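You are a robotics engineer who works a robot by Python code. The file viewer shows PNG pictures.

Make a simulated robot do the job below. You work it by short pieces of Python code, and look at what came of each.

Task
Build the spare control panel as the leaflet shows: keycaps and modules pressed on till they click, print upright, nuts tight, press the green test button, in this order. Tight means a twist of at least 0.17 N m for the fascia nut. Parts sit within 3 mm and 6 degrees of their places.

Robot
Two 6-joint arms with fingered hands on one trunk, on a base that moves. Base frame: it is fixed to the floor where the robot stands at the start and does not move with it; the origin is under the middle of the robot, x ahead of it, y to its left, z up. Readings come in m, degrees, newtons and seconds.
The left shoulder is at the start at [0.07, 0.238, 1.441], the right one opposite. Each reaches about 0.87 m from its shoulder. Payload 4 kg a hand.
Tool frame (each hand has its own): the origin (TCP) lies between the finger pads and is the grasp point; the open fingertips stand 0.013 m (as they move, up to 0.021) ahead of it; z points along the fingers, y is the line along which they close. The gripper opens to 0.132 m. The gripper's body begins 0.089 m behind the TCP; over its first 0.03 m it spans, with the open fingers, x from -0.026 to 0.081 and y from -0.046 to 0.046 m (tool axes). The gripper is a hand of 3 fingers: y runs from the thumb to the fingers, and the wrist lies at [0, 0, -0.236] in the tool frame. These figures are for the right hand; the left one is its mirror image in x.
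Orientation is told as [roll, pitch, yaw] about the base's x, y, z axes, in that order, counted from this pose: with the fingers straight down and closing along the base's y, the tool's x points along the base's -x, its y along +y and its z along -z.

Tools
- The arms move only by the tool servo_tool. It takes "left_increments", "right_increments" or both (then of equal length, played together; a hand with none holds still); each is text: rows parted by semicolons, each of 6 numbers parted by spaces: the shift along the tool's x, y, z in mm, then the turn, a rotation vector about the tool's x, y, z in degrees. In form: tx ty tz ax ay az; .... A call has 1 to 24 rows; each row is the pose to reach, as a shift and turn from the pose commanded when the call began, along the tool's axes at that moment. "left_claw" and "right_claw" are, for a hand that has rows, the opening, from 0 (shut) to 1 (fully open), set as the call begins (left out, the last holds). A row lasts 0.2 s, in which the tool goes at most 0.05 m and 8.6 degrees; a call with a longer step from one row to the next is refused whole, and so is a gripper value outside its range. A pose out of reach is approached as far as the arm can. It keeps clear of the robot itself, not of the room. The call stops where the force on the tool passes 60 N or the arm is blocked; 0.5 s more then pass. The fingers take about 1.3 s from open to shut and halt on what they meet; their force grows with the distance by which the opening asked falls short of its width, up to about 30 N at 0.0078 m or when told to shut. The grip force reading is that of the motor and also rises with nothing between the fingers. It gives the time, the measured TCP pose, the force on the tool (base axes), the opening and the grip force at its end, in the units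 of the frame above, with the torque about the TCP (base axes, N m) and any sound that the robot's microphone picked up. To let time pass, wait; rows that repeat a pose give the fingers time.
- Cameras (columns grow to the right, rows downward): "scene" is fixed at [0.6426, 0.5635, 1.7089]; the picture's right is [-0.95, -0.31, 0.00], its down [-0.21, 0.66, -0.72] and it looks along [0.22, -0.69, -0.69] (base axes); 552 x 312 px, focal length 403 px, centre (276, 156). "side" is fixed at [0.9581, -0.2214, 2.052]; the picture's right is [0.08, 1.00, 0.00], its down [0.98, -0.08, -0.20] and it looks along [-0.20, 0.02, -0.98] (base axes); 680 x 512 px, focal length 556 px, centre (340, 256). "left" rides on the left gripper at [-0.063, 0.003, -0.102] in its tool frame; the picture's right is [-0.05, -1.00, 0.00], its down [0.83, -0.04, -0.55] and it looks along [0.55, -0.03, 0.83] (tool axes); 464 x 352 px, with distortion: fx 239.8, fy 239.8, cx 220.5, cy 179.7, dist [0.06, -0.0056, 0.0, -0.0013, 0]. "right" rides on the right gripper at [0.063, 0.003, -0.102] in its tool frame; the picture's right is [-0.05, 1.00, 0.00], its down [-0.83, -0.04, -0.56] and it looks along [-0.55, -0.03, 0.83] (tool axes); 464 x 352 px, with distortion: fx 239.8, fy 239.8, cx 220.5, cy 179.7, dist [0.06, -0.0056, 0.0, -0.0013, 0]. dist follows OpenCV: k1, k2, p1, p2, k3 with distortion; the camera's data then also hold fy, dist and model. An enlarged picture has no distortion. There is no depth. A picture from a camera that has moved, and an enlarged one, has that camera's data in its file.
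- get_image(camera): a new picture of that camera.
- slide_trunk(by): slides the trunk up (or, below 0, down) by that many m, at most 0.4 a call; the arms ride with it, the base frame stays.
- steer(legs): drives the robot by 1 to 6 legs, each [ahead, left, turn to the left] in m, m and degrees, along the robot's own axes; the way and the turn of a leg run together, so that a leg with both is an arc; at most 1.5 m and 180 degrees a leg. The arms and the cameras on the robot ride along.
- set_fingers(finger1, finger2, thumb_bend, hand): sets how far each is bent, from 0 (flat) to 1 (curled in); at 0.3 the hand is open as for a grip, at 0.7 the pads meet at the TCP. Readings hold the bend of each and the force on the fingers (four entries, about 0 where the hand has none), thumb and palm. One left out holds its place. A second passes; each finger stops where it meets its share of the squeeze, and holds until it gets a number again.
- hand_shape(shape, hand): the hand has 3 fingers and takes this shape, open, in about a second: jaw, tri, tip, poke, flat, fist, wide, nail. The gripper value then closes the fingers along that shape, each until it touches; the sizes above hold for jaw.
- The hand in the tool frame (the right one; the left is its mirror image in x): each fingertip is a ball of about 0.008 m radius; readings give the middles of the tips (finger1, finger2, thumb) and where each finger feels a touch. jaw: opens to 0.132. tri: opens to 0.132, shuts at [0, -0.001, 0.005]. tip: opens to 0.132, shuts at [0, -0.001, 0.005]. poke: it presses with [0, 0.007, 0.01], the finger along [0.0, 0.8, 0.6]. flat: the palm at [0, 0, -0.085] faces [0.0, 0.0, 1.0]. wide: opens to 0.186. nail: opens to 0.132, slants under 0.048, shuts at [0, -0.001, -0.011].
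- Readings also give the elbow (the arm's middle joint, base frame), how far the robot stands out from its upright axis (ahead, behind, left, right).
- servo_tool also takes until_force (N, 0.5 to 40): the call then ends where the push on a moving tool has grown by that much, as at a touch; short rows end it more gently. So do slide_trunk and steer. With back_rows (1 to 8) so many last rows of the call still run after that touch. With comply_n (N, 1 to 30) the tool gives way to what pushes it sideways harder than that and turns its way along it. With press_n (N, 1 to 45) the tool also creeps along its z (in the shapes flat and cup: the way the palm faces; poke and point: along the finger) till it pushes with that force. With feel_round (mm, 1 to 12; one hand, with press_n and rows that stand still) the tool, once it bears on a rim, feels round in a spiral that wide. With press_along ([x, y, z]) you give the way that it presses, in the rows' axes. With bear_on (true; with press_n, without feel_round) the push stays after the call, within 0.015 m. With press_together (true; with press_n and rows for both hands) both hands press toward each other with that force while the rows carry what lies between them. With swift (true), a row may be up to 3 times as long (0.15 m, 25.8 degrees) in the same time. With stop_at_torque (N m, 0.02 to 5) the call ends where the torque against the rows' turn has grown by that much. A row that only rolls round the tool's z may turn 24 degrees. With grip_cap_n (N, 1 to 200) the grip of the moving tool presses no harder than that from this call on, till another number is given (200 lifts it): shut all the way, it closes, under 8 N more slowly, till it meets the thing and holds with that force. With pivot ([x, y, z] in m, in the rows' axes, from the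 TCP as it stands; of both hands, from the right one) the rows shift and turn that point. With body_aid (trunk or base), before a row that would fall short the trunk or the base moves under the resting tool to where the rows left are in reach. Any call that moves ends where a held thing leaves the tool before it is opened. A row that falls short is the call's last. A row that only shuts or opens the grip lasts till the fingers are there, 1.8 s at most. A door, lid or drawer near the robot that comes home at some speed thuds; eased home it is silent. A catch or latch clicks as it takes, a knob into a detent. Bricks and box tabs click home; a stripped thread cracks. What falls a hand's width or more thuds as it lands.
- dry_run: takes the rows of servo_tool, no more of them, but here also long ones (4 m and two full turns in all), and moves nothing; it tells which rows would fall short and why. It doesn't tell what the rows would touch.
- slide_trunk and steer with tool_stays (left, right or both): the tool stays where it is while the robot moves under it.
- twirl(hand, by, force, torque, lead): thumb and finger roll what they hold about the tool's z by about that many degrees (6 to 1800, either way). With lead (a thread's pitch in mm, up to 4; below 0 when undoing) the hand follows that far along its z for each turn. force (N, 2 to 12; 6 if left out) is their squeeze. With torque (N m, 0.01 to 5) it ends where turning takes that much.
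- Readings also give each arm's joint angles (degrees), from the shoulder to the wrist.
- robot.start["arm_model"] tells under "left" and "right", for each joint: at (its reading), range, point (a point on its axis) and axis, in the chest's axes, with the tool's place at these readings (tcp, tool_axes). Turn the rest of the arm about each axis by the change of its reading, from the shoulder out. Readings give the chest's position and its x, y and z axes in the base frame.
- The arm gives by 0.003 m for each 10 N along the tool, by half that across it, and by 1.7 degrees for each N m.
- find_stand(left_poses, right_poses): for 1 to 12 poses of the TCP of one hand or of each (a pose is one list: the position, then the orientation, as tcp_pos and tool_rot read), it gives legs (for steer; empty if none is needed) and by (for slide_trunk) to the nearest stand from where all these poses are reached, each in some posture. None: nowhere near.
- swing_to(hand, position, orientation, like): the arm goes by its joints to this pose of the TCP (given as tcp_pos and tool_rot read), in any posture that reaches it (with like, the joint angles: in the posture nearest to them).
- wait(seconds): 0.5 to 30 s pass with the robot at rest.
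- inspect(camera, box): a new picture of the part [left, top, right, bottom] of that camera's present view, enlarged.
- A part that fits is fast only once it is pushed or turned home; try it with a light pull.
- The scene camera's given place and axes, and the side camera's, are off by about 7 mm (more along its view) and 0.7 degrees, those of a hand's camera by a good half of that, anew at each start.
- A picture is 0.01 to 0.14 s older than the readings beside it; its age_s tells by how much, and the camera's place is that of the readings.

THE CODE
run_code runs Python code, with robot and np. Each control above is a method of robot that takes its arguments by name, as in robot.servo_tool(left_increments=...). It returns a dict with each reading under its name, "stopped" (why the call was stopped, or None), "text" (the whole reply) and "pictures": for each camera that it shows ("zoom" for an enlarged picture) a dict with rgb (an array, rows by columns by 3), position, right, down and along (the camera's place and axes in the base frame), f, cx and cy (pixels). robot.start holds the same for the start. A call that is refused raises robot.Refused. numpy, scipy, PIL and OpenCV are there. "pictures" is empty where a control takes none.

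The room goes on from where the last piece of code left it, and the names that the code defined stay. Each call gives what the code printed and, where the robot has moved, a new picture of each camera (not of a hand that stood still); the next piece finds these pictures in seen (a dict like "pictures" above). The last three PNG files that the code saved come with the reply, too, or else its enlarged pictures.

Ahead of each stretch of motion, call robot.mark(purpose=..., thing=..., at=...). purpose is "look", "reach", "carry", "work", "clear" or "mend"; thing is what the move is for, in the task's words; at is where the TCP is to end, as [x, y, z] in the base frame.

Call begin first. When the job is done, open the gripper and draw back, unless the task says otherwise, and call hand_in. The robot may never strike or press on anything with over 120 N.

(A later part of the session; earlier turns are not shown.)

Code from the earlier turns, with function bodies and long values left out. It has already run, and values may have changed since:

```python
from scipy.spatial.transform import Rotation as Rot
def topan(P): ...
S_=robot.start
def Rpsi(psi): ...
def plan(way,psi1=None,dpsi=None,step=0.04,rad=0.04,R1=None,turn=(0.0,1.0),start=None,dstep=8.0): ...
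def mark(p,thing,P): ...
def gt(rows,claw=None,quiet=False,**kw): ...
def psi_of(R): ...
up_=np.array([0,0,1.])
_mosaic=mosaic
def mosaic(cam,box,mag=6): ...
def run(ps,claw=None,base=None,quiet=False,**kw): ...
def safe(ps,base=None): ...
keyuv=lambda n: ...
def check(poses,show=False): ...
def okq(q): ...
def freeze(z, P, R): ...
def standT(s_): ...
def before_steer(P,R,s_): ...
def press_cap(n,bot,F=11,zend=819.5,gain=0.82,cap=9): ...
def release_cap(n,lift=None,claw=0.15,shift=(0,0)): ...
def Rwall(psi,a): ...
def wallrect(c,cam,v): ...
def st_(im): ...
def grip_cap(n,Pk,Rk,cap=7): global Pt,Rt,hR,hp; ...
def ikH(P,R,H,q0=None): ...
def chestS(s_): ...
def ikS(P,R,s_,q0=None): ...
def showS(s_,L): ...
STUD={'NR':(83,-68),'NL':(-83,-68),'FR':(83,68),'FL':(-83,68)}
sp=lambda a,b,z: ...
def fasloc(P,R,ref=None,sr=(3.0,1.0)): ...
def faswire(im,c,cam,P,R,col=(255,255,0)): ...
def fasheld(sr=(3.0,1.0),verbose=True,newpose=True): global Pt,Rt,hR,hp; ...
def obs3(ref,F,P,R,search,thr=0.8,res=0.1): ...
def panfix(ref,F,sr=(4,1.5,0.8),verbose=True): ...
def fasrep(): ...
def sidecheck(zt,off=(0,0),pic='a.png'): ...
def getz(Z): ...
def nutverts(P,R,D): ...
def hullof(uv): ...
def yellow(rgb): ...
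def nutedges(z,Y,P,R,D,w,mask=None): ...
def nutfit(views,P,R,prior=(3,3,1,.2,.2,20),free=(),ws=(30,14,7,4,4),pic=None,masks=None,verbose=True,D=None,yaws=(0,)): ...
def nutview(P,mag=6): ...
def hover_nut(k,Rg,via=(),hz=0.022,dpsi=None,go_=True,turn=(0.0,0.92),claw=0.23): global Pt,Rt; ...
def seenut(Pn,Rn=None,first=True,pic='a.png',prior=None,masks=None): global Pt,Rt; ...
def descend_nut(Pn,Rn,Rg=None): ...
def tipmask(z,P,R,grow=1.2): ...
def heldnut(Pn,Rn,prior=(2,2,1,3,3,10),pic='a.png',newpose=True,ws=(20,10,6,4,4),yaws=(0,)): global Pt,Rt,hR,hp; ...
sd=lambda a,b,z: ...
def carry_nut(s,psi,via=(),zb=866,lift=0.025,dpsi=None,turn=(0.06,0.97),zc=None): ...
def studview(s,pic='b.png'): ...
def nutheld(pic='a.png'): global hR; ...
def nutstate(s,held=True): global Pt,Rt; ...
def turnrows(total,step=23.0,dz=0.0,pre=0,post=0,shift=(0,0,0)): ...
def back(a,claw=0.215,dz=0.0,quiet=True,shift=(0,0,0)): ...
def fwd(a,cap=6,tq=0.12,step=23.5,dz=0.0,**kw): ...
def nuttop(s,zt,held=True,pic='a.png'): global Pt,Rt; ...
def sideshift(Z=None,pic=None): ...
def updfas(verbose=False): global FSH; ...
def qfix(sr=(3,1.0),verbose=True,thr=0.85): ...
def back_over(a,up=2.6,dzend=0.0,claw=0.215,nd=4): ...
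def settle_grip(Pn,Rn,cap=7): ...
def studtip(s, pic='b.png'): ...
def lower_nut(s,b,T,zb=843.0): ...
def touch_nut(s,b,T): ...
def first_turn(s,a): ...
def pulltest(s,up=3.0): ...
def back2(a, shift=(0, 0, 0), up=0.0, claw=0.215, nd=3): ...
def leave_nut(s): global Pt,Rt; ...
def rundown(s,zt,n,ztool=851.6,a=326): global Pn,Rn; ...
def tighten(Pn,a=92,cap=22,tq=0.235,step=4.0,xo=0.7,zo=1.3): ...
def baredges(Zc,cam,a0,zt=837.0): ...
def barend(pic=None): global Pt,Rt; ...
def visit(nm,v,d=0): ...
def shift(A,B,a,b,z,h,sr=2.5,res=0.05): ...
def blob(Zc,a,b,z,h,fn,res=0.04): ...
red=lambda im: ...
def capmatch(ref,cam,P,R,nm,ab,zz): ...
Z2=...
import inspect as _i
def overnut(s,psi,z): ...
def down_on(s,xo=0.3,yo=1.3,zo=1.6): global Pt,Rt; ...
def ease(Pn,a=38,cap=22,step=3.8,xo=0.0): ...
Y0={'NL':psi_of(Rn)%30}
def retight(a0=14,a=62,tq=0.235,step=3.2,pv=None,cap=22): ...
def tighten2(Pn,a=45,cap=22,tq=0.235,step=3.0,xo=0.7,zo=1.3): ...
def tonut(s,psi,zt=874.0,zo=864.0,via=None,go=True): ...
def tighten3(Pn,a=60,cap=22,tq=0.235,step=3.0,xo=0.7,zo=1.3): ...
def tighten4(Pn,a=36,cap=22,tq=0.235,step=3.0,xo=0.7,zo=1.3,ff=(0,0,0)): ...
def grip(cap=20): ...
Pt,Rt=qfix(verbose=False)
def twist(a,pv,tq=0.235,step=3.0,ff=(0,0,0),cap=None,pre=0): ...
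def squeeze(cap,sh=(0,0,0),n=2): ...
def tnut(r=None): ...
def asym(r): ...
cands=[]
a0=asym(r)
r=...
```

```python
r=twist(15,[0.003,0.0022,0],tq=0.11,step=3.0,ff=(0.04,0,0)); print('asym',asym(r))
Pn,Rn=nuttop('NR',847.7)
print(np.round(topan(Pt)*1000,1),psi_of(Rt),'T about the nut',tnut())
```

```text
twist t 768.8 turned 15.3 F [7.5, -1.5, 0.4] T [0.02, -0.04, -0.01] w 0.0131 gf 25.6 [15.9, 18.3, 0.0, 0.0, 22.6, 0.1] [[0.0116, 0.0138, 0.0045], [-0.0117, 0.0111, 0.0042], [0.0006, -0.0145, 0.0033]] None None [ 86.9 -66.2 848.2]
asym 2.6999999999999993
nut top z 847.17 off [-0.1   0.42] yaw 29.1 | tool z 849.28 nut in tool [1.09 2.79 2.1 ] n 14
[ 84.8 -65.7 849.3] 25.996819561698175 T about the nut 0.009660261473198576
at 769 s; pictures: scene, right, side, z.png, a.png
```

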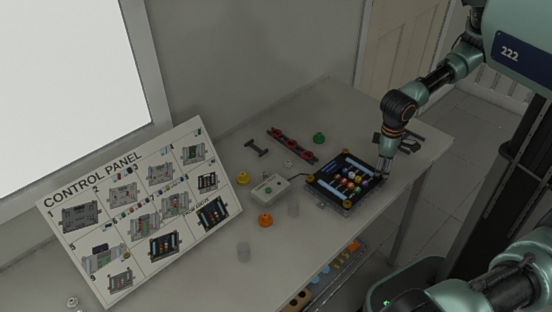

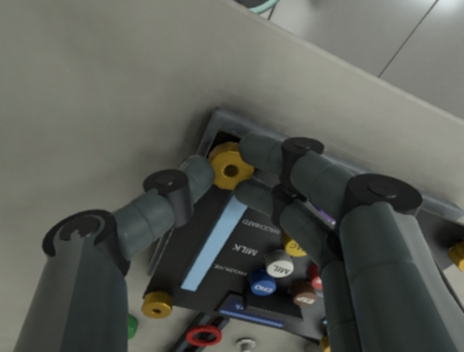

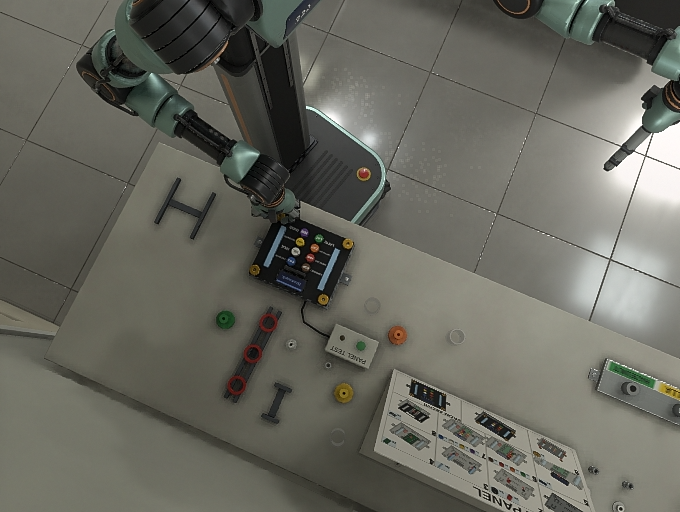

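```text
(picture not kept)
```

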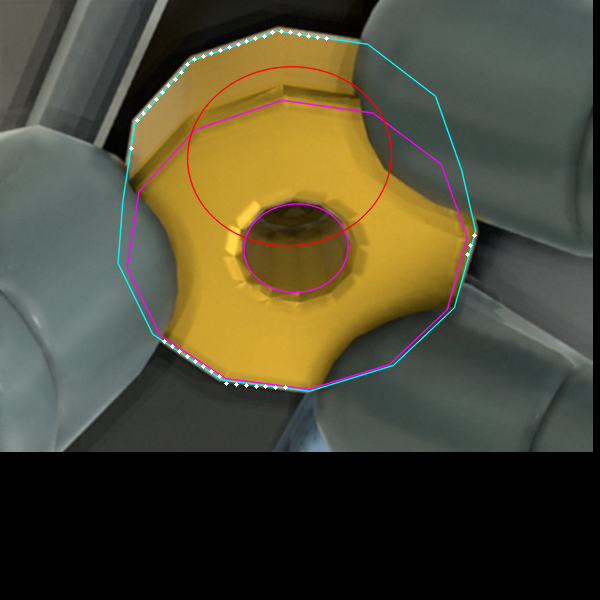

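```python
r=twist(9,[0.001,0.0025,0],tq=0.28,step=3.0); print('asym',asym(r))
Pn,Rn=nuttop('NR',847.7)
print(np.round(topan(Pt)*1000,1),psi_of(Rt),'T about the nut',tnut())
```

```text
twist t 769.7 turned 8.7 F [4.7, -1.5, 1.3] T [0.06, -0.08, 0.19] w 0.0125 gf 26.1 [18.8, 18.5, 0.0, 0.0, 24.4, 0.0] [[0.0127, 0.0133, 0.0047], [-0.012, 0.0129, 0.0051], [0.0006, -0.0145, 0.0033]] None None [ 86.7 -67.  849.2]
asym 0.3999999999999986
nut top z 847.54 off [0.06 0.14] yaw 29.6 | tool z 849.55 nut in tool [0.43 2.86 2.02] n 13
[ 85.5 -67.  849.6] 17.171522405039042 T about the nut 0.20374050775549693
at 770 s; pictures: scene, right, side, z.png, a.png
```

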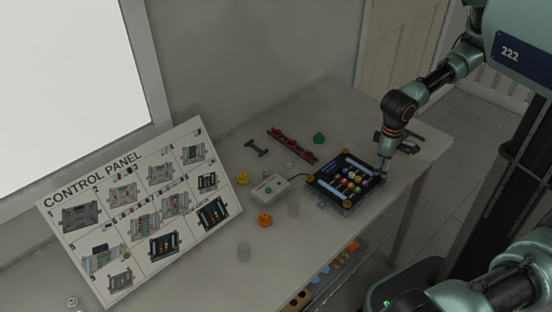

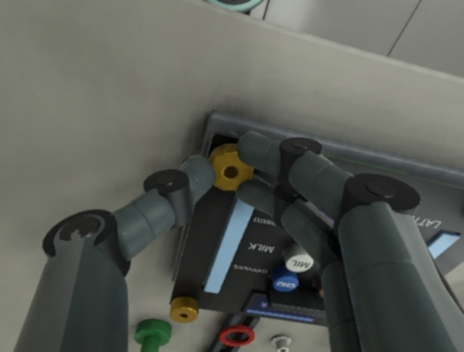

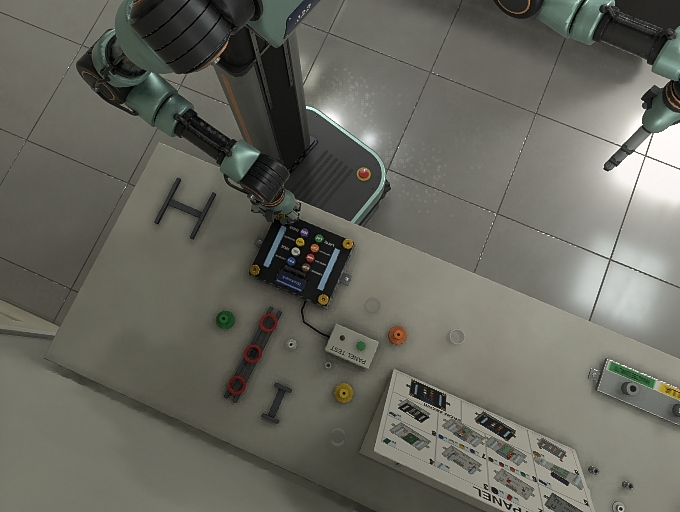

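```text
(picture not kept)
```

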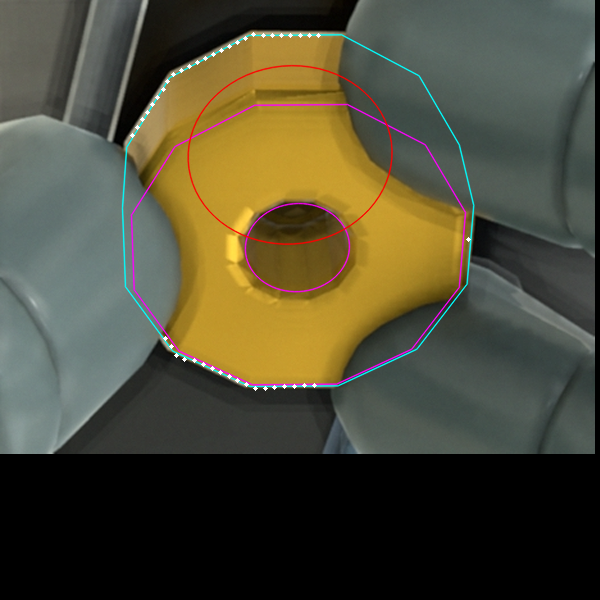

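```python
r=twist(3,[0.0004,0.0028,0],tq=0.1,step=1.5); print('asym',asym(r))
Pn,Rn=nuttop('NR',847.7)
print(np.round(topan(Pt)*1000,1),psi_of(Rt),'T about the nut',tnut())
```

```text
twist t 770.3 turned 2.8 F [4.2, 0.0, 0.6] T [0.03, -0.07, 0.14] w 0.0127 gf 26.1 [19.3, 18.5, 0.0, 0.0, 24.1, 0.0] [[0.0127, 0.0133, 0.0047], [-0.012, 0.0129, 0.0051], [0.0006, -0.0145, 0.0033]] None None [ 87.  -67.4 849.3]
asym 0.3999999999999986
nut top z 847.82 off [0.05 0.  ] yaw 29.9 | tool z 849.68 nut in tool [0.11 3.05 1.87] n 13
[ 85.8 -67.5 849.7] 14.311841268332472 T about the nut 0.1525669736257279
at 770 s; pictures: scene, side, z.png, a.png
```

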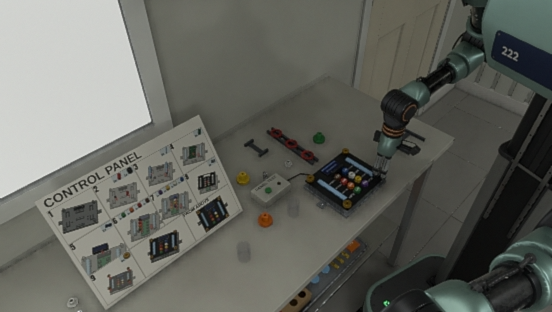

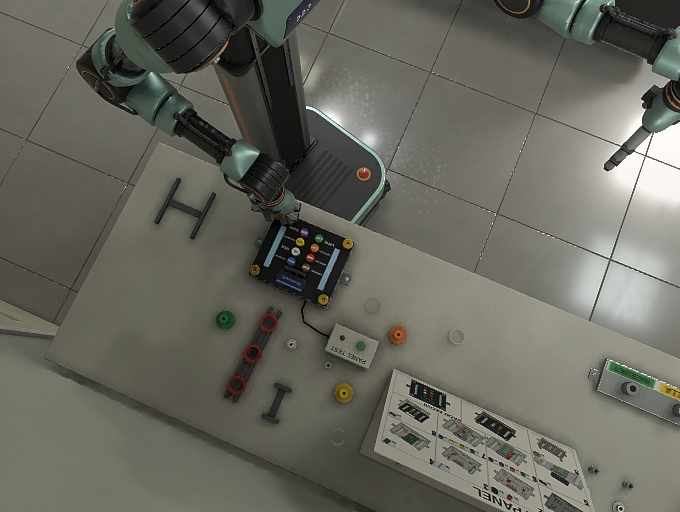

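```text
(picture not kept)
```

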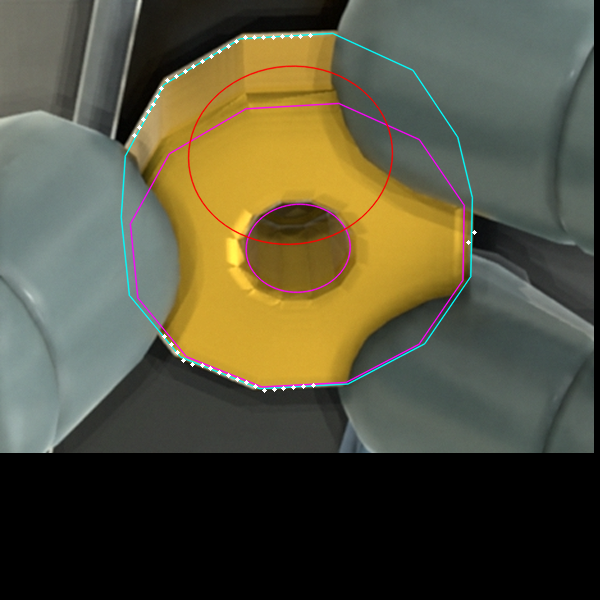

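```python
ps,Pg,ok=tonut('NL',-8)
if ok and len(ps)<=24:
    mark('work','fascia nut',Pg)
    r=run(ps,claw=0.215,grip_cap_n=7); print(r.get('heard'))
    updfas()
    Pn,Rn=nuttop('NL',847.5)
    print(np.round(topan(Pt)*1000,1),psi_of(Rt))
    e=Rt.T@(Pn-Pt)*1000
    if np.abs(e[:2]-[0.6,1.5]).max()<4:
        Pn,Rn=down_on('NL',xo=0.6,yo=1.6,zo=1.5)
        print(np.round(topan(Pt)*1000,1),psi_of(Rt))
```

```text
[ 85.8 -67.5 849.7] 14.3
[ 85.8 -67.5 850.7] 14.3
[ 85.8 -67.5 856.7] 14.3
[ 83.8 -67.5 872. ] 14.3
[ 52.8 -67.7 874. ] 10.3
[ 21.3 -67.9 874. ] 5.8
[-10.2 -68.1 874. ] 1.3
[-41.8 -68.3 874. ] -3.2
[-73.3 -68.5 874. ] -7.6
[-81.9 -68.5 864. ] -8.0
rows 10 ik err 0.0001 qmin [-44.  -4.   0. 108.  -4. -95. -24.] qmax [-14.  10.   0. 127.   8. -79.  -8.] qend [-14.  -4.   0. 108.  -4. -94.  -8.]
True
t 774.6 stop None | pan [-80.7 -65.8 861.6] rpy [-0.3, -0.5] psi -8.6 F [-0.2, 0.6, 0.2] T [0.02, 0.0, 0.0] w 0.0297 gf 0.0 q [-14.5, -3.8, 0.0, 108.2, -4.1, -93.8, -7.9] H 1.4264
   extra {"right joints allow a turn about the tool's z of": [180.0, -160.0]}
None
fascia shift [ 0.68  0.46 -0.09] 24
nut top z 847.14 off [0.25 0.21] yaw 22.9 | tool z 862.38 nut in tool [ 1.27  0.3  15.23] n 16
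[-82.5 -67.  862.4] -8.515363408620885
t 775.9 stop None | pan [-79.3 -68.9 847.7] rpy [-0.2, -0.3] psi -8.7 F [-0.1, 0.3, -1.1] T [0.03, 0.04, 0.01] w 0.0297 gf 0.2 q [-14.7, -3.9, 0.0, 105.8, -4.1, -91.1, -7.7] H 1.4264
   extra {"right joints allow a turn about the tool's z of": [180.0, -160.0]}
None [0.0, 0.0, 0.1, 0.1, 0.1, 0.0]
nut top z 847.45 off [0.24 0.12] yaw 22.8 | tool z 847.86 nut in tool [-0.16  2.04  0.4 ] n 15
[-80.9 -68.7 847.9] -8.519381601080568
at 776 s; pictures: scene, right, side, z.png, a.png
```

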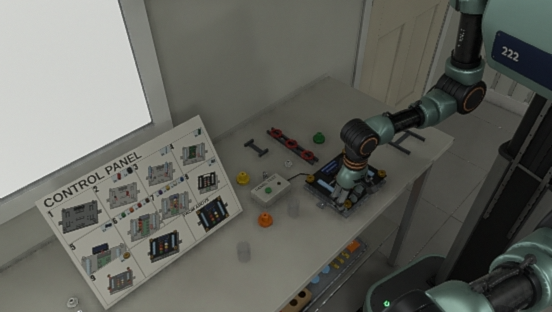

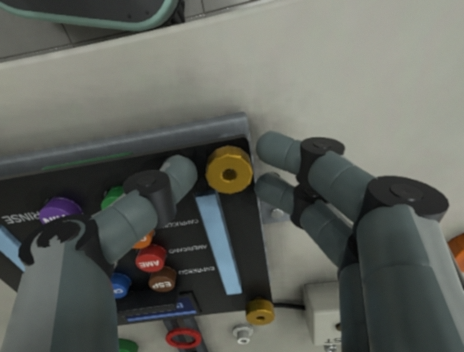

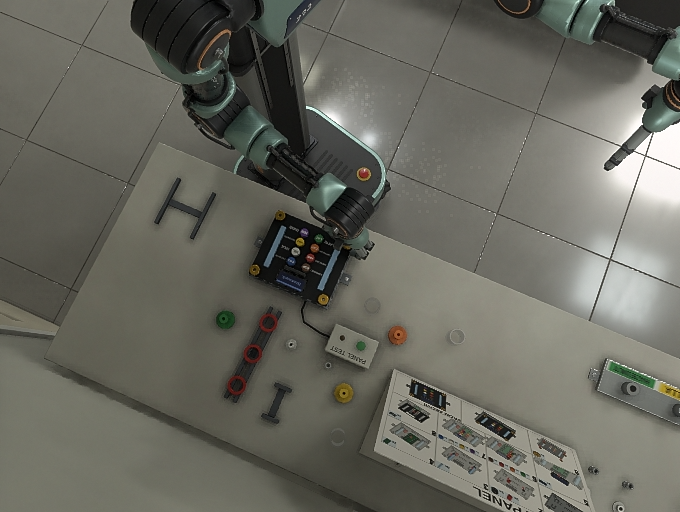

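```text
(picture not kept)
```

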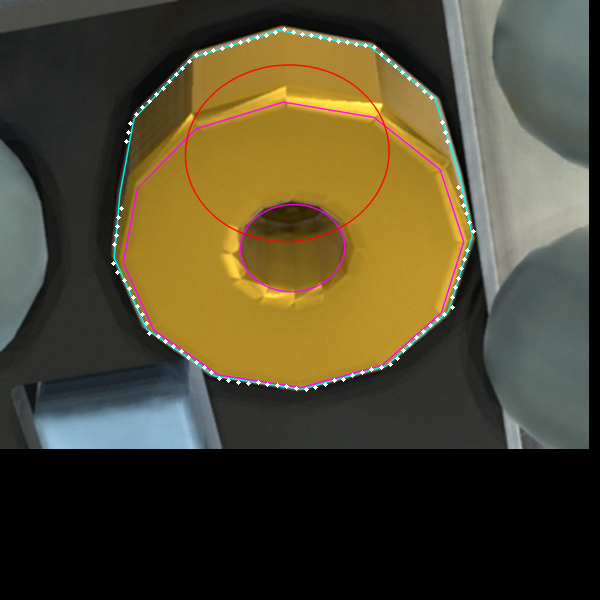

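```python
mark('work','fascia nut',Pt)
r=squeeze(6.5,(-0.5,0.2,-0.7),3)
r=squeeze(15,(0,0,0),1); print('asym',asym(r)); a0=asym(r)
if -2.5<a0<3.5 and min(r['right_finger forces'][:2])>2:
    r=twist(15,[0.0004,0.0018,0],tq=0.3,step=3.0,cap=26,pre=1,ff=(float(np.clip((a0-0.5)*0.03,-0.06,0.06)),0,0)); print('asym',asym(r))
Pn,Rn=nuttop('NL',847.4)
print(np.round(topan(Pt)*1000,1),psi_of(Rt),'T about the nut',tnut())
```

```text
sq t 777.6 F [1.5, -0.3, -0.5] T [0.0, -0.03, -0.01] 0.0075 [0.5, 2.8, 0.0, 0.0, 0.7, 0.0] [[0.0125, 0.0133, 0.0056], [-0.0118, 0.0064, 0.0063], [0.0005, -0.0162, 0.0041]] [-79.5 -67.2 850. ]
sq t 778.4 F [1.7, -3.3, 0.0] T [0.03, 0.0, 0.0] 0.0049 [0.1, 0.0, 0.0, 0.1, 0.0, 0.0] [[0.0125, 0.0133, 0.0056], [-0.0127, -0.0057, 0.0004], [-0.0004, -0.0109, 0.0017]] [-77.3 -64.5 848.6]
asym 19.0
nut top z 847.16 off [0.25 0.19] yaw 11.5 | tool z 848.56 nut in tool [2.77 3.42 1.36] n 15
[-79.1 -65.9 848.6] -8.38202065888305 T about the nut 0.0067398933771760875
at 778 s; pictures: scene, right, side, z.png, a.png
```

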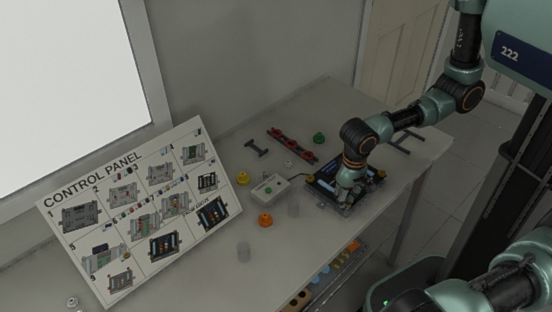

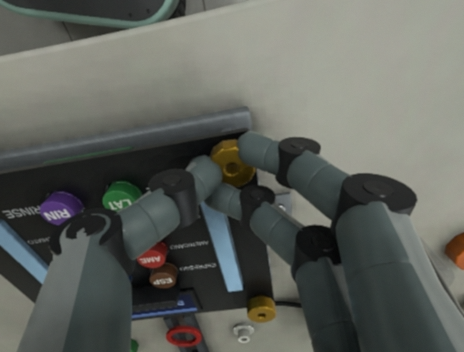

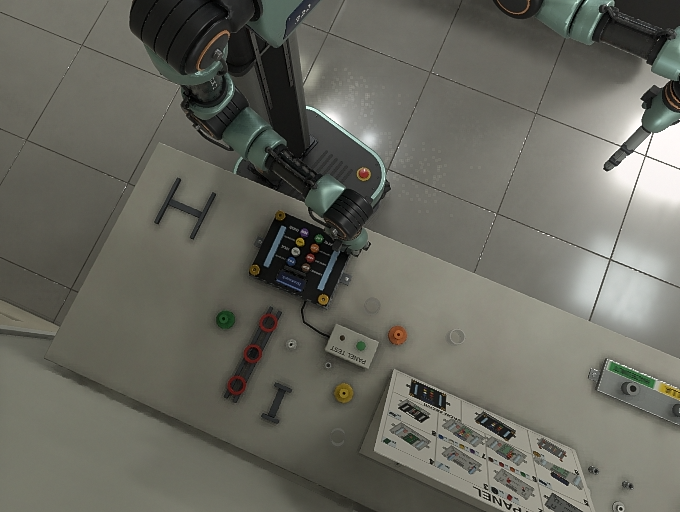

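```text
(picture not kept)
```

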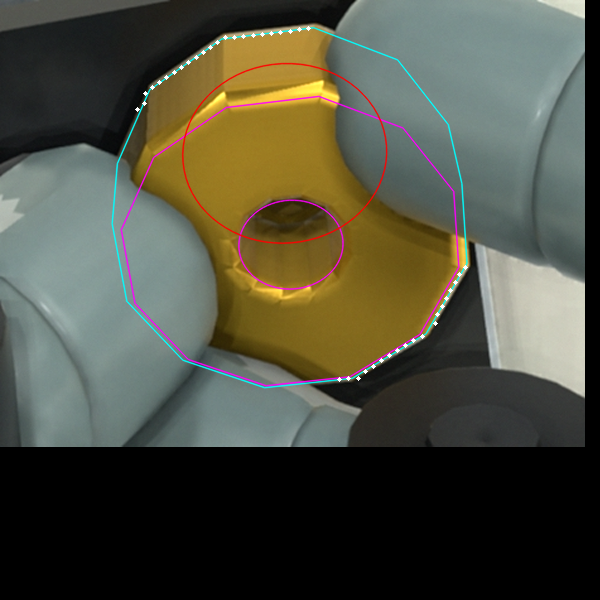

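```python
print({k:v for k,v in S_.items() if k.startswith('right') or k in('heard',)})
mark('mend','fascia nut',Pt+up_*0.018)
r=gt([(0,0,0),(0,0,-2),(0,0,-5),(0,0,-9),(0,0,-14),(0,0,-18)],claw=0.0,grip_cap_n=2,until_force=15)
print(r.get('heard'),r['right_finger forces'],r['right_fingertips'])
Pt,Rt=qfix(verbose=False); print(np.round(topan(Pt)*1000,1),psi_of(Rt), np.round(Rt.T@(sd(*STUD['NL'],847.6)-Pt)*1000,1))
Z=mosaic('side',[240,200,365,320],6)
o,_=sideshift(Z,pic='c.png'); print(o['barL'])
```

```text
{'right_tcp_pos': [0.6807, -0.1834, 0.8486], 'right_tool_rot': [-0.5, -0.3, -36.2], 'right_ft_force': [1.7, -3.3, 0.0], 'right_mean force': [3.35, -3.23, 2.66], 'right_wrist_torque': [0.03, 0.0, 0.0], 'right_grip_width': 0.0049, 'right_finger_force': 14.6, 'right_shape': 'tip', 'right_bend': [0.67, 0.76, 0.67], 'right_finger forces': [0.1, 0.0, 0.0, 0.1, 0.0, 0.0], 'right_fingertips': [[0.0125, 0.0133, 0.0056], [-0.0127, -0.0057, 0.0004], [-0.0004, -0.0109, 0.0017]], 'right_joint angles': [-14.7, -3.5, 0.0, 105.9, -3.8, -91.5, -7.8], 'right_elbow': [0.4593, -0.4118, 1.1107], "right joints allow a turn about the tool's z of": [180.0, -160.0]}
t 779.0 stop stopped in row 1 (right hand): the force on the tool changed by as much as was asked; the commanded pose now lies on the row's line, as far along as the tool got | pan [-75.6 -69.9 849.4] rpy [-1.1, -0.4] psi -8.1 F [-0.7, 0.0, 2.8] T [-0.04, -0.02, -0.02] w 0.0043 gf 8.8 q [-14.7, -3.9, 0.0, 106.0, -4.3, -92.1, -8.2] H 1.4255
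   extra {'right_touch': [[0.0083, 0.0113, 0.0063], [-0.0065, -0.0039, 0.0024], [-0.0023, -0.0076, 0.0019]], "right joints allow a turn about the tool's z of": [180.0, -160.0], 'stopped in row 1 (right hand)': "the force on the tool changed by as much as was asked; the commanded pose now lies on the row's line, as far along as the tool got"}
None [5.5, 7.0, 0.0, 0.1, 4.6, 0.1] [[0.0115, 0.0134, 0.0059], [-0.012, -0.0085, -0.0001], [-0.0002, -0.0117, 0.003]]
[-76.8 -69.8 849.5] -8.019835791120954 [-0.6  6.6  1.7]
fascia 23 [0.62 0.47] spread [0.17 0.23]
caps 8 [ 0. -0.] spread [0.01 0.01]
disp 4 [-0.    0.01] spread [0.01 0.01]
barR 2 [0.01 0.03] spread [0.24 0.03]
barL 1 [-0.    0.02] spread [0. 0.]
[[-66.      47.      -0.0006   0.0195]]
at 779 s; pictures: scene, right, side, z.png, c.png
```

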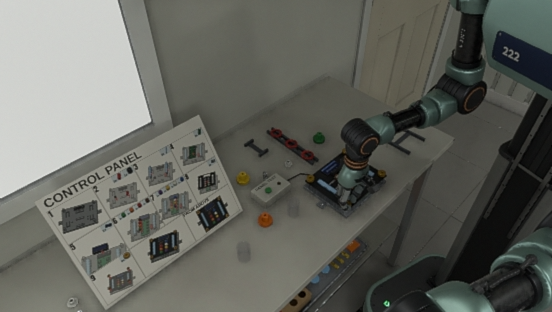

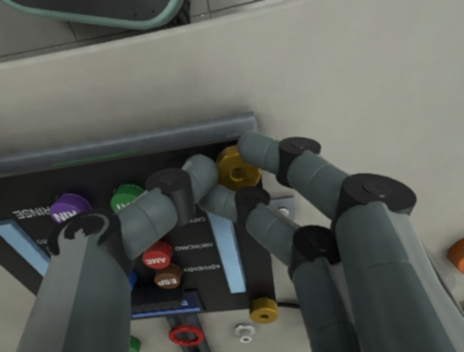

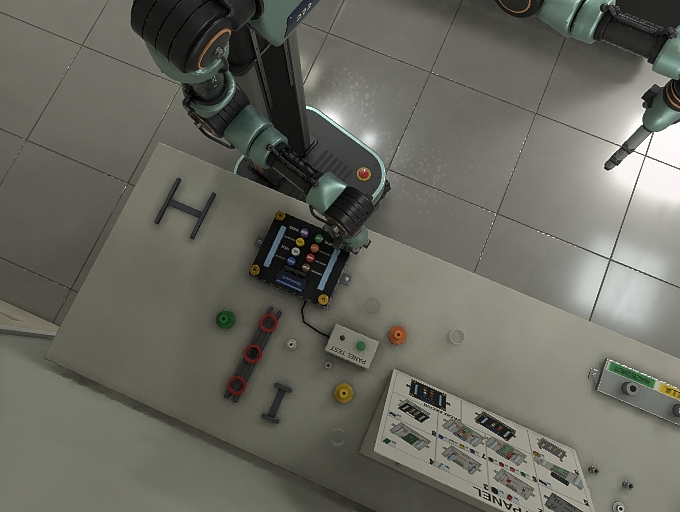

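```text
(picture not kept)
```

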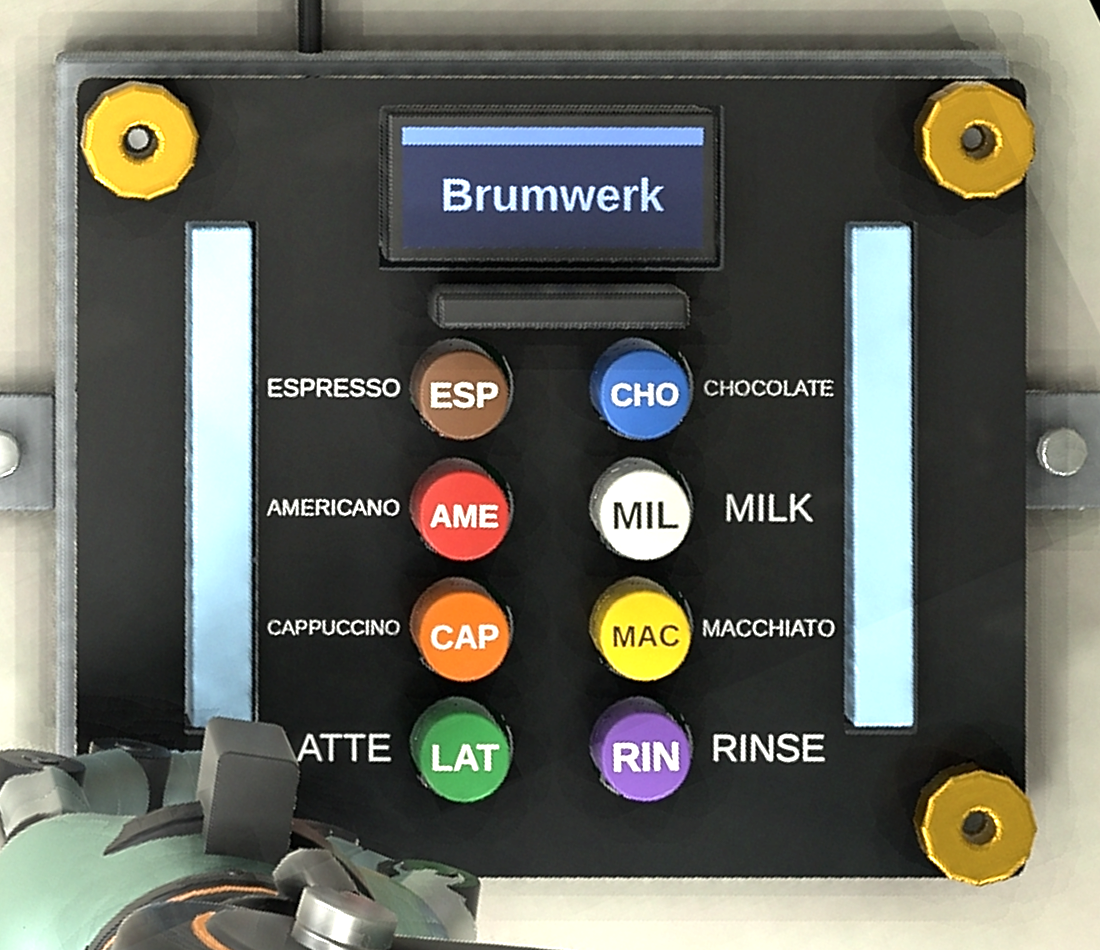

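```python
r=gt([(0,0,0),(0,0,-2),(0,0,-5),(0,0,-9),(0,0,-14),(0,0,-17)],claw=0.0,grip_cap_n=2,until_force=35)
print(r.get('heard'),r['right_finger forces'],r['right_fingertips'])
Pt,Rt=qfix(verbose=False); print(np.round(topan(Pt)*1000,1),psi_of(Rt), np.round(Rt.T@(sd(*STUD['NL'],847.6)-Pt)*1000,1))
```

```text
t 780.9 stop stopped in row 6 (right hand): the held thing left the tool; the commanded pose is now the measured one | pan [-76.2 -68.1 861.9] rpy [-1.1, -0.6] psi -8.2 F [0.4, -0.3, 0.3] T [0.04, -0.01, 0.0] w 0.0025 gf 1.8 q [-14.8, -4.1, 0.0, 108.3, -4.7, -94.3, -8.4] H 1.4259
   extra {"right joints allow a turn about the tool's z of": [180.0, -160.0], 'stopped in row 6 (right hand)': 'the held thing left the tool; the commanded pose is now the measured one'}
None [0.0, 0.0, 0.1, 0.0, 0.1, 0.0] [[0.0114, 0.0093, 0.0044], [-0.012, 0.0028, 0.005], [0.0002, -0.0125, 0.004]]
[-77.6 -68.5 861.5] -8.18879333080855 [ 0.8  5.8 13.8]
at 781 s; pictures: scene, right, side, z.png
```

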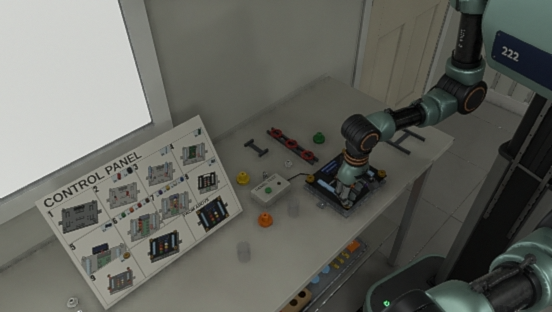

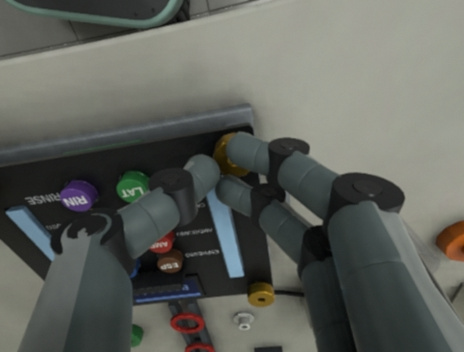

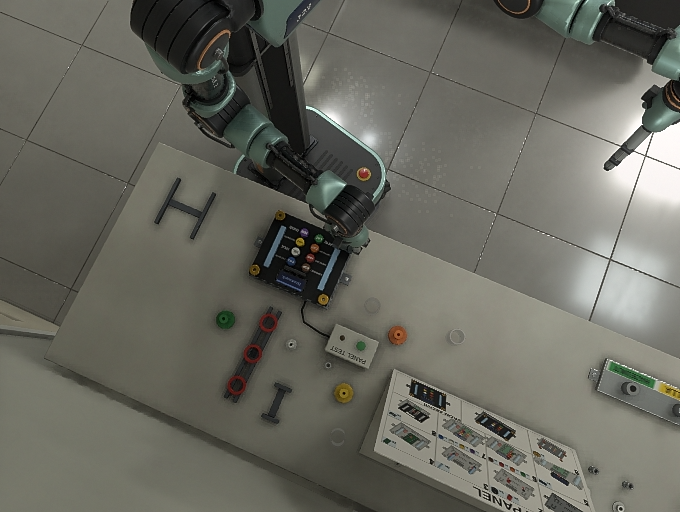

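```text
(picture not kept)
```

```python
Pg,Rg=overnut('NL',8,865.0)
P1=Pt+up_*0.003
ps=[(P1,Rt)]+plan([Pg],R1=Rg,dpsi=8-psi_of(Rt),start=(P1,Rt))
print(len(ps),safe(ps)); mark('mend','fascia nut',Pg)
r=run(ps,claw=0.215,grip_cap_n=6); print(r.get('heard'))
updfas()
Pn,Rn=nuttop('NL',847.5)
print(np.round(topan(Pt)*1000,1),psi_of(Rt))
```

```text
rows 5 ik err 0.0001 qmin [-14.  -4.   0. 108.  -5. -95. -24.] qmax [-14.  -4.   0. 108.  -3. -94.  -8.] qend [-14.  -4.   0. 108.  -3. -94. -24.]
5 True
t 782.3 stop None | pan [-79.9 -67.3 867. ] rpy [0.1, 0.3] psi 8.0 F [-0.8, -0.9, 0.7] T [-0.02, 0.02, -0.03] w 0.0278 gf 0.0 q [-14.7, -3.4, 0.0, 109.1, -3.0, -94.3, -24.4] H 1.4259
   extra {"right joints allow a turn about the tool's z of": [190.0, -140.0]}
None
fascia shift [ 0.65  0.5  -0.11] 24
nut top z 847.32 off [0.12 0.1 ] yaw 22.1 | tool z 866.03 nut in tool [ 0.41  0.78 18.71] n 15
[-82.3 -67.7 866. ] 8.061629876918687
at 782 s; pictures: scene, right, side, z.png, a.png
```

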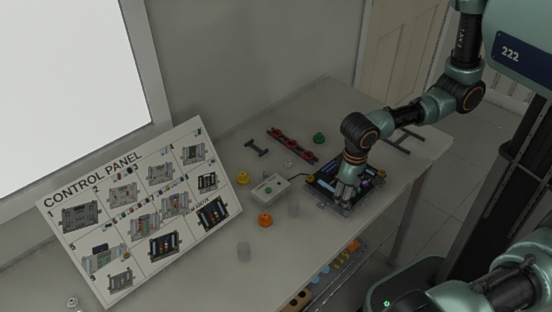

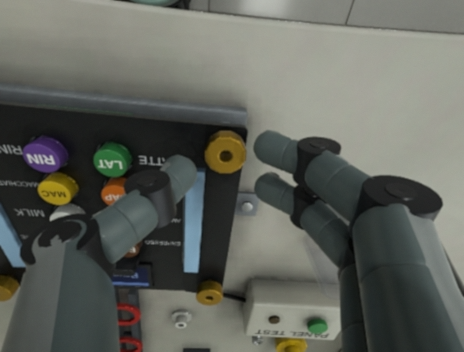

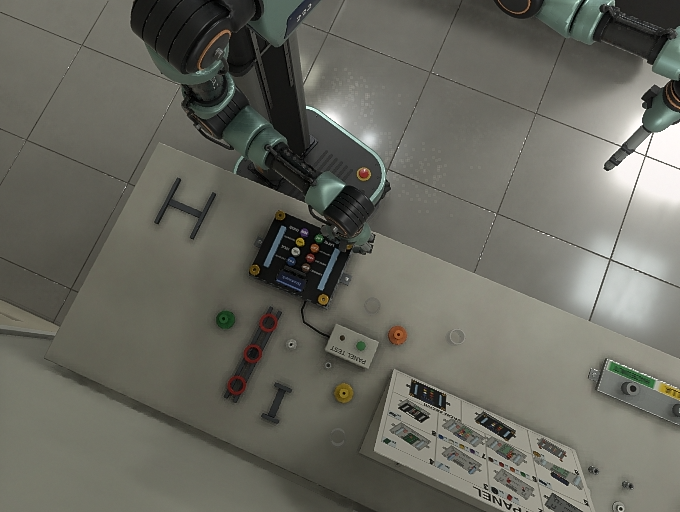

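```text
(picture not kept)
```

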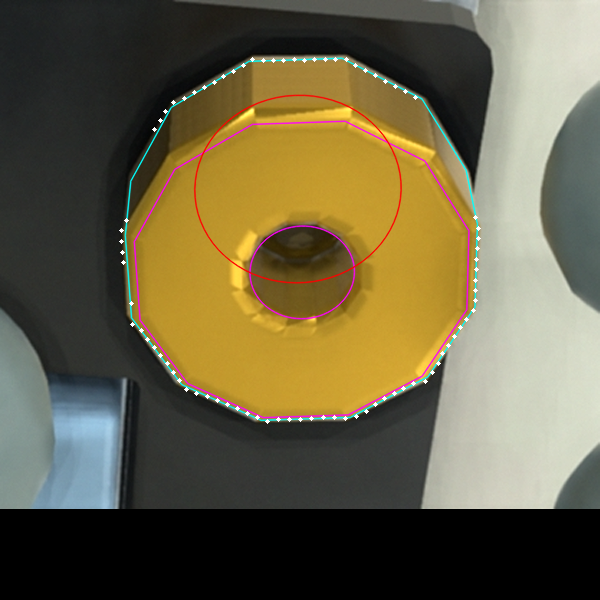

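```python
def down_turn(s,dpsi,xo=0.6,yo=1.6,zo=2.3):
    global Pt,Rt
    R1=Rpsi(psi_of(Rt)+dpsi); P1=Pn-R1@np.array([xo,yo,zo])/1000
    n=max(4,int(np.ceil(abs(dpsi)/7))+1); ps=[]
    for i in range(1,n+1):
        t=i/n; g=min(1,t*n/(n-1)); gz=1-(1-t)**1.6
        P=Pt+(P1-Pt)*np.array([min(1,g*1.5),min(1,g*1.5),gz])
        ps.append((P,Rt@Rot.from_rotvec(Rot.from_matrix(Rt.T@R1).as_rotvec()*g).as_matrix()))
    r=run(ps,until_force=4); print(r.get('heard'),r['right_finger forces'])
    return nuttop(s,847.4)
Pn,Rn=down_turn('NL',-17)
print(np.round(topan(Pt)*1000,1),psi_of(Rt))
```

```text
t 783.8 stop None | pan [-79.6 -67.5 850.1] rpy [0.1, 0.0] psi -9.3 F [-0.9, 0.5, -0.6] T [-0.02, 0.01, 0.0] w 0.0278 gf 0.0 q [-14.7, -3.4, 0.0, 106.2, -3.3, -91.2, -7.0] H 1.4259
   extra {"right joints allow a turn about the tool's z of": [180.0, -160.0]}
None [0.1, 0.1, 0.1, 0.0, 0.0, 0.0]
nut top z 847.26 off [0.23 0.22] yaw 21.6 | tool z 849.67 nut in tool [0.56 0.97 2.41] n 15
[-81.9 -67.7 849.7] -9.123938617363933
at 784 s; pictures: scene, right, side, z.png, a.png
```

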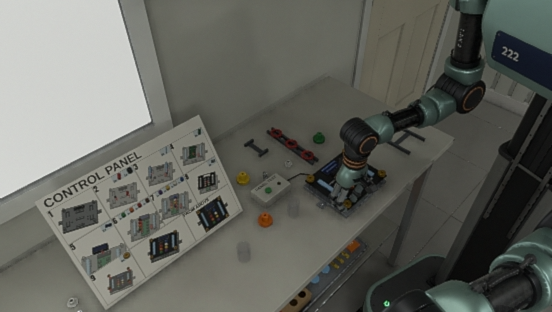

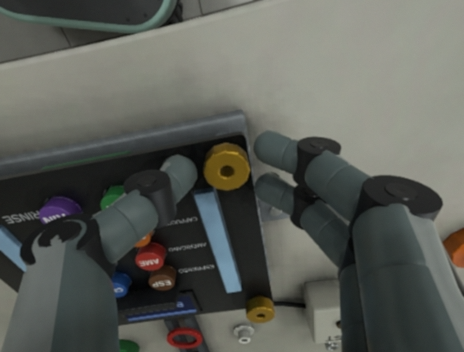

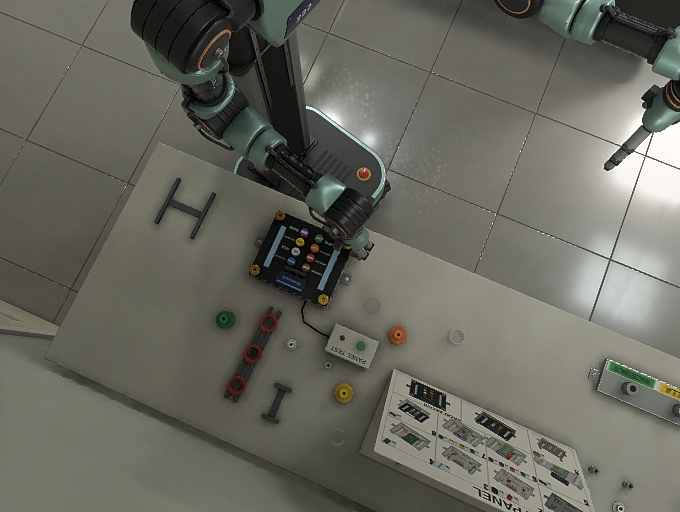

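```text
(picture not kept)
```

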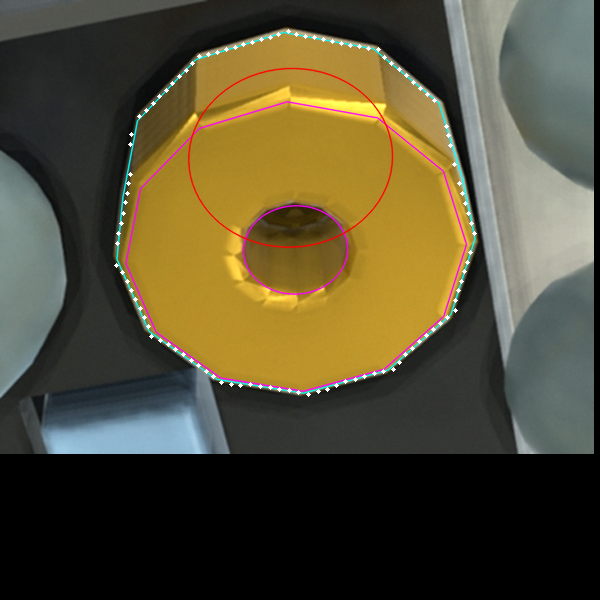

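```python
def even(r,lo=-2.5,hi=3.5,f=0.6): return lo<asym(r)<hi and min(r['right_finger forces'][:2])>f and r['right_grip_width']>0.012
r=squeeze(5,(0,-0.3,0.4),3); print('asym',asym(r))
if even(r):
    r=squeeze(14,(0,0,0),1); print('asym',asym(r)); a0=asym(r)
    if even(r,f=2):
        r=twist(15,[0.0005,0.0015,0],tq=0.3,step=3.0,cap=26,pre=1,ff=(float(np.clip((a0-0.5)*0.03,-0.06,0.06)),0,0)); print('asym',asym(r))
Pn,Rn=nuttop('NL',847.4)
print(np.round(topan(Pt)*1000,1),psi_of(Rt),'T about the nut',tnut())
```

```text
sq t 785.3 F [-1.6, -0.4, 0.0] T [0.0, 0.0, 0.01] 0.0135 [2.2, 1.3, 0.0, 0.0, 4.3, 0.0] [[0.0119, 0.0129, 0.005], [-0.0118, 0.0138, 0.0049], [-0.0002, -0.0171, 0.0037]] [-79.  -67.5 850. ]
asym -0.8999999999999986
sq t 785.8 F [-1.1, -1.7, 0.3] T [-0.02, 0.01, 0.02] 0.0121 [4.5, 3.1, 0.0, 0.0, 8.7, 0.1] [[0.0119, 0.0129, 0.005], [-0.0122, 0.0127, 0.005], [-0.0004, -0.0156, 0.004]] [-79.  -67.5 850.2]
asym 0.20000000000000107
twist t 787.4 turned 7.5 F [-0.9, 0.9, -0.4] T [0.02, -0.01, 0.34] w 0.0122 gf 26.2 [21.2, 12.7, 0.1, 0.0, 26.8, 0.1] [[0.0118, 0.0124, 0.0053], [-0.0122, 0.0127, 0.005], [-0.0002, -0.0158, 0.0035]] None stopped in row 5 (right hand): the torque grew by the amount asked; the commanded pose is now the measured one [-79.4 -69.3 848.8]
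asym -0.29999999999999893
nut top z 847.68 off [ 0.11 -0.02] yaw 21.1 | tool z 848.81 nut in tool [0.06 2.24 1.13] n 15
[-80.9 -69.  848.8] -16.587012198769315 T about the nut 0.33714055393021153
at 787 s; pictures: scene, right, side, z.png, a.png
```

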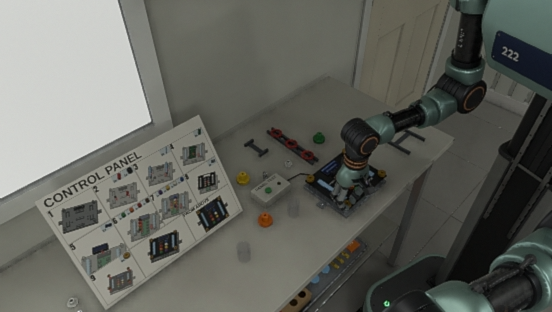

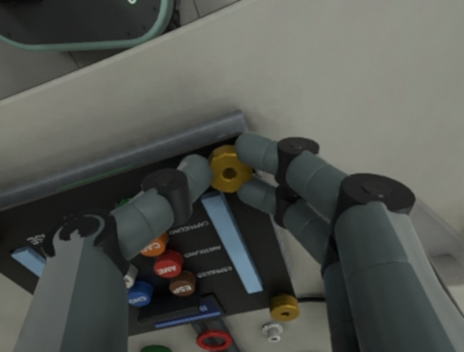

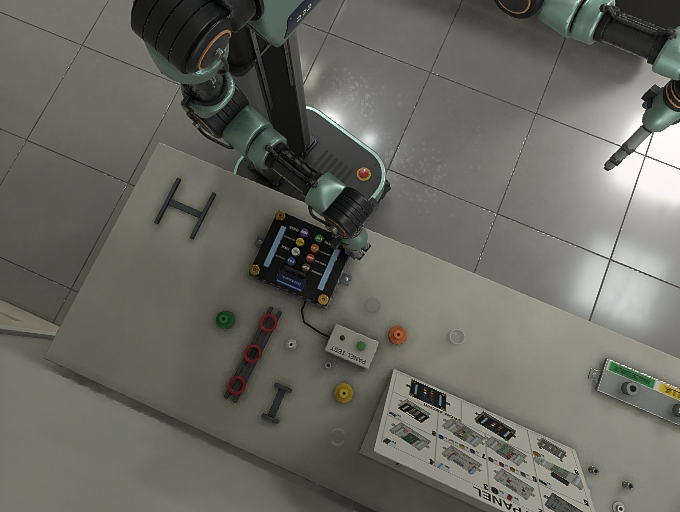

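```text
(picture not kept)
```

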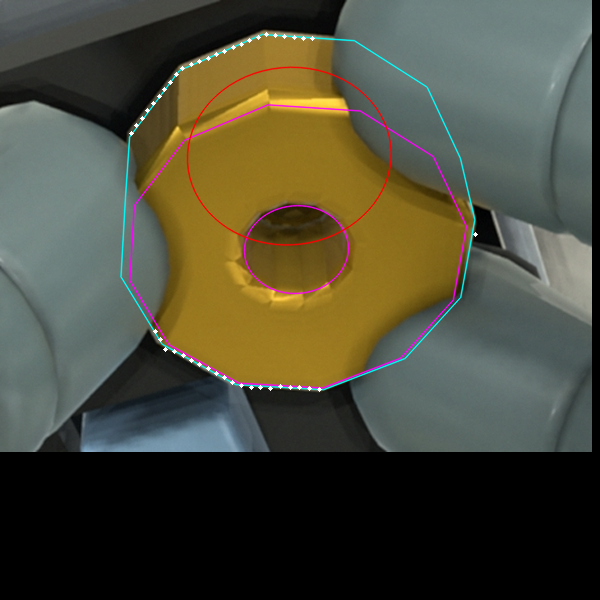

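```python
print(S_.get('heard'))
ps,Pg,ok=tonut('FL',18,zo=865.0)
if ok and len(ps)<=24:
    mark('mend','fascia nut',Pg)
    r=run(ps,claw=0.215,grip_cap_n=6); print(r.get('heard'))
    Pn,Rn=nuttop('FL',847.5)
    print(np.round(topan(Pt)*1000,1),psi_of(Rt))
```

```text
None
[-80.9 -69.  848.8] -16.6
[-80.9 -69.  849.8] -16.6
[-80.9 -69.  855.8] -16.6
[-80.9 -68.  870.5] -16.6
[-81.1 -43.3 874. ] -10.0
[-81.3 -17.5 874. ] -3.2
[-81.5   8.4 874. ] 3.6
[-81.7  34.2 874. ] 10.3
[-81.9  60.  874. ] 17.1
[-81.9  68.1 865. ] 18.0
rows 10 ik err 0.0001 qmin [-14.  -4.   0.  98.  -3. -96. -30.] qmax [ -8.  22.   0. 109.  22. -90.   0.] qend [ -8.  22.   0.  98.  22. -90. -30.]
True
t 791.0 stop None | pan [-75.   69.7 863.8] rpy [-0.1, 0.0] psi 17.2 F [-0.5, 0.6, -0.7] T [-0.01, 0.0, -0.02] w 0.0288 gf 0.1 q [-9.5, 23.4, 0.0, 99.9, 23.1, -89.6, -28.6] H 1.4269
   extra {"right joints allow a turn about the tool's z of": [200.0, -140.0]}
None
nut top z 847.29 off [-0.06  0.14] yaw 7.3 | tool z 863.97 nut in tool [ 0.08  5.84 16.65] n 9
[-77.7  69.6 864. ] 17.303994121580246
at 791 s; pictures: scene, right, side, z.png, a.png
```

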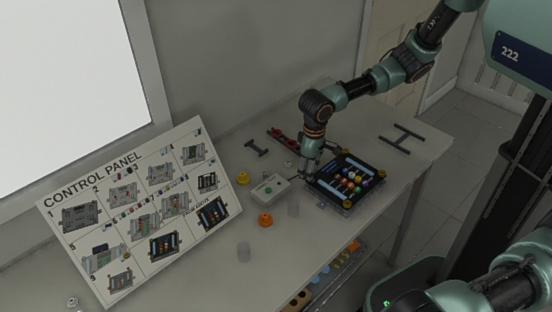

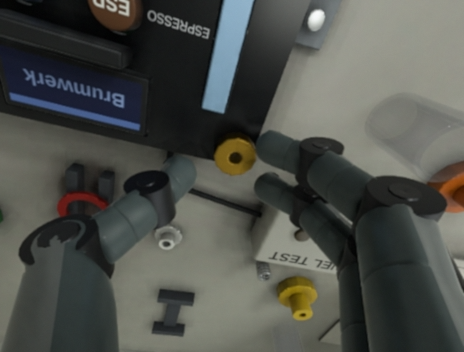

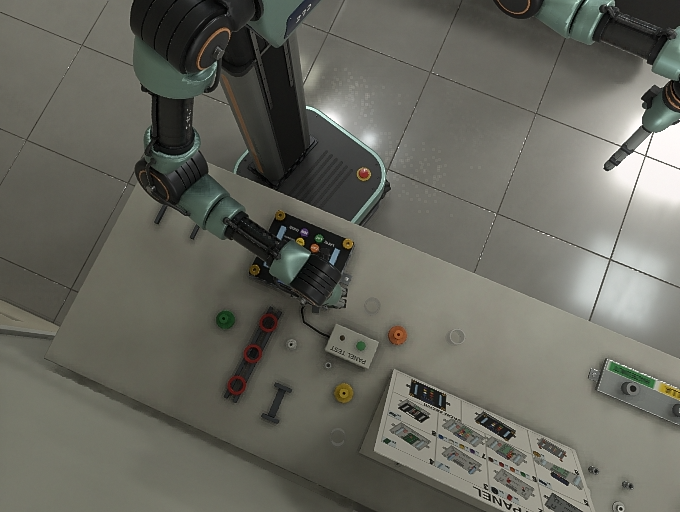

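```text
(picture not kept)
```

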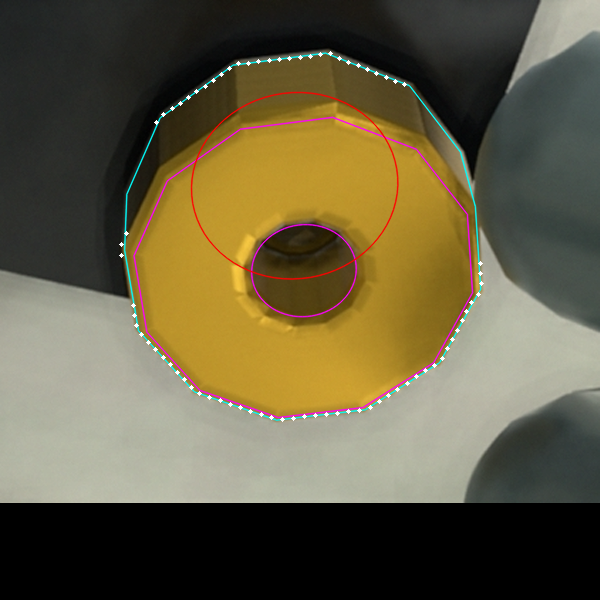

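```python
Pn,Rn=down_turn('FL',-8,xo=0.3,yo=1.6,zo=2.3)
Y0['FL']=psi_of(Rn)%30
print(np.round(topan(Pt)*1000,1),psi_of(Rt))
```

```text
t 792.4 stop None | pan [-81.6  67.1 850.2] rpy [-0.1, 0.1] psi 9.1 F [0.4, 0.8, -0.4] T [-0.01, -0.05, 0.02] w 0.0288 gf 0.1 q [-8.3, 21.3, 0.0, 96.8, 21.0, -88.0, -21.9] H 1.4269
   extra {"right joints allow a turn about the tool's z of": [190.0, -150.0]}
None [0.1, 0.1, 0.0, 0.1, 0.0, 0.0]
nut top z 847.40 off [-0.03  0.19] yaw 6.8 | tool z 850.14 nut in tool [-0.88 -0.42  2.74] n 9
[-83.5  66.9 850.1] 9.144446445974097
at 792 s; pictures: scene, right, side, z.png, a.png
```

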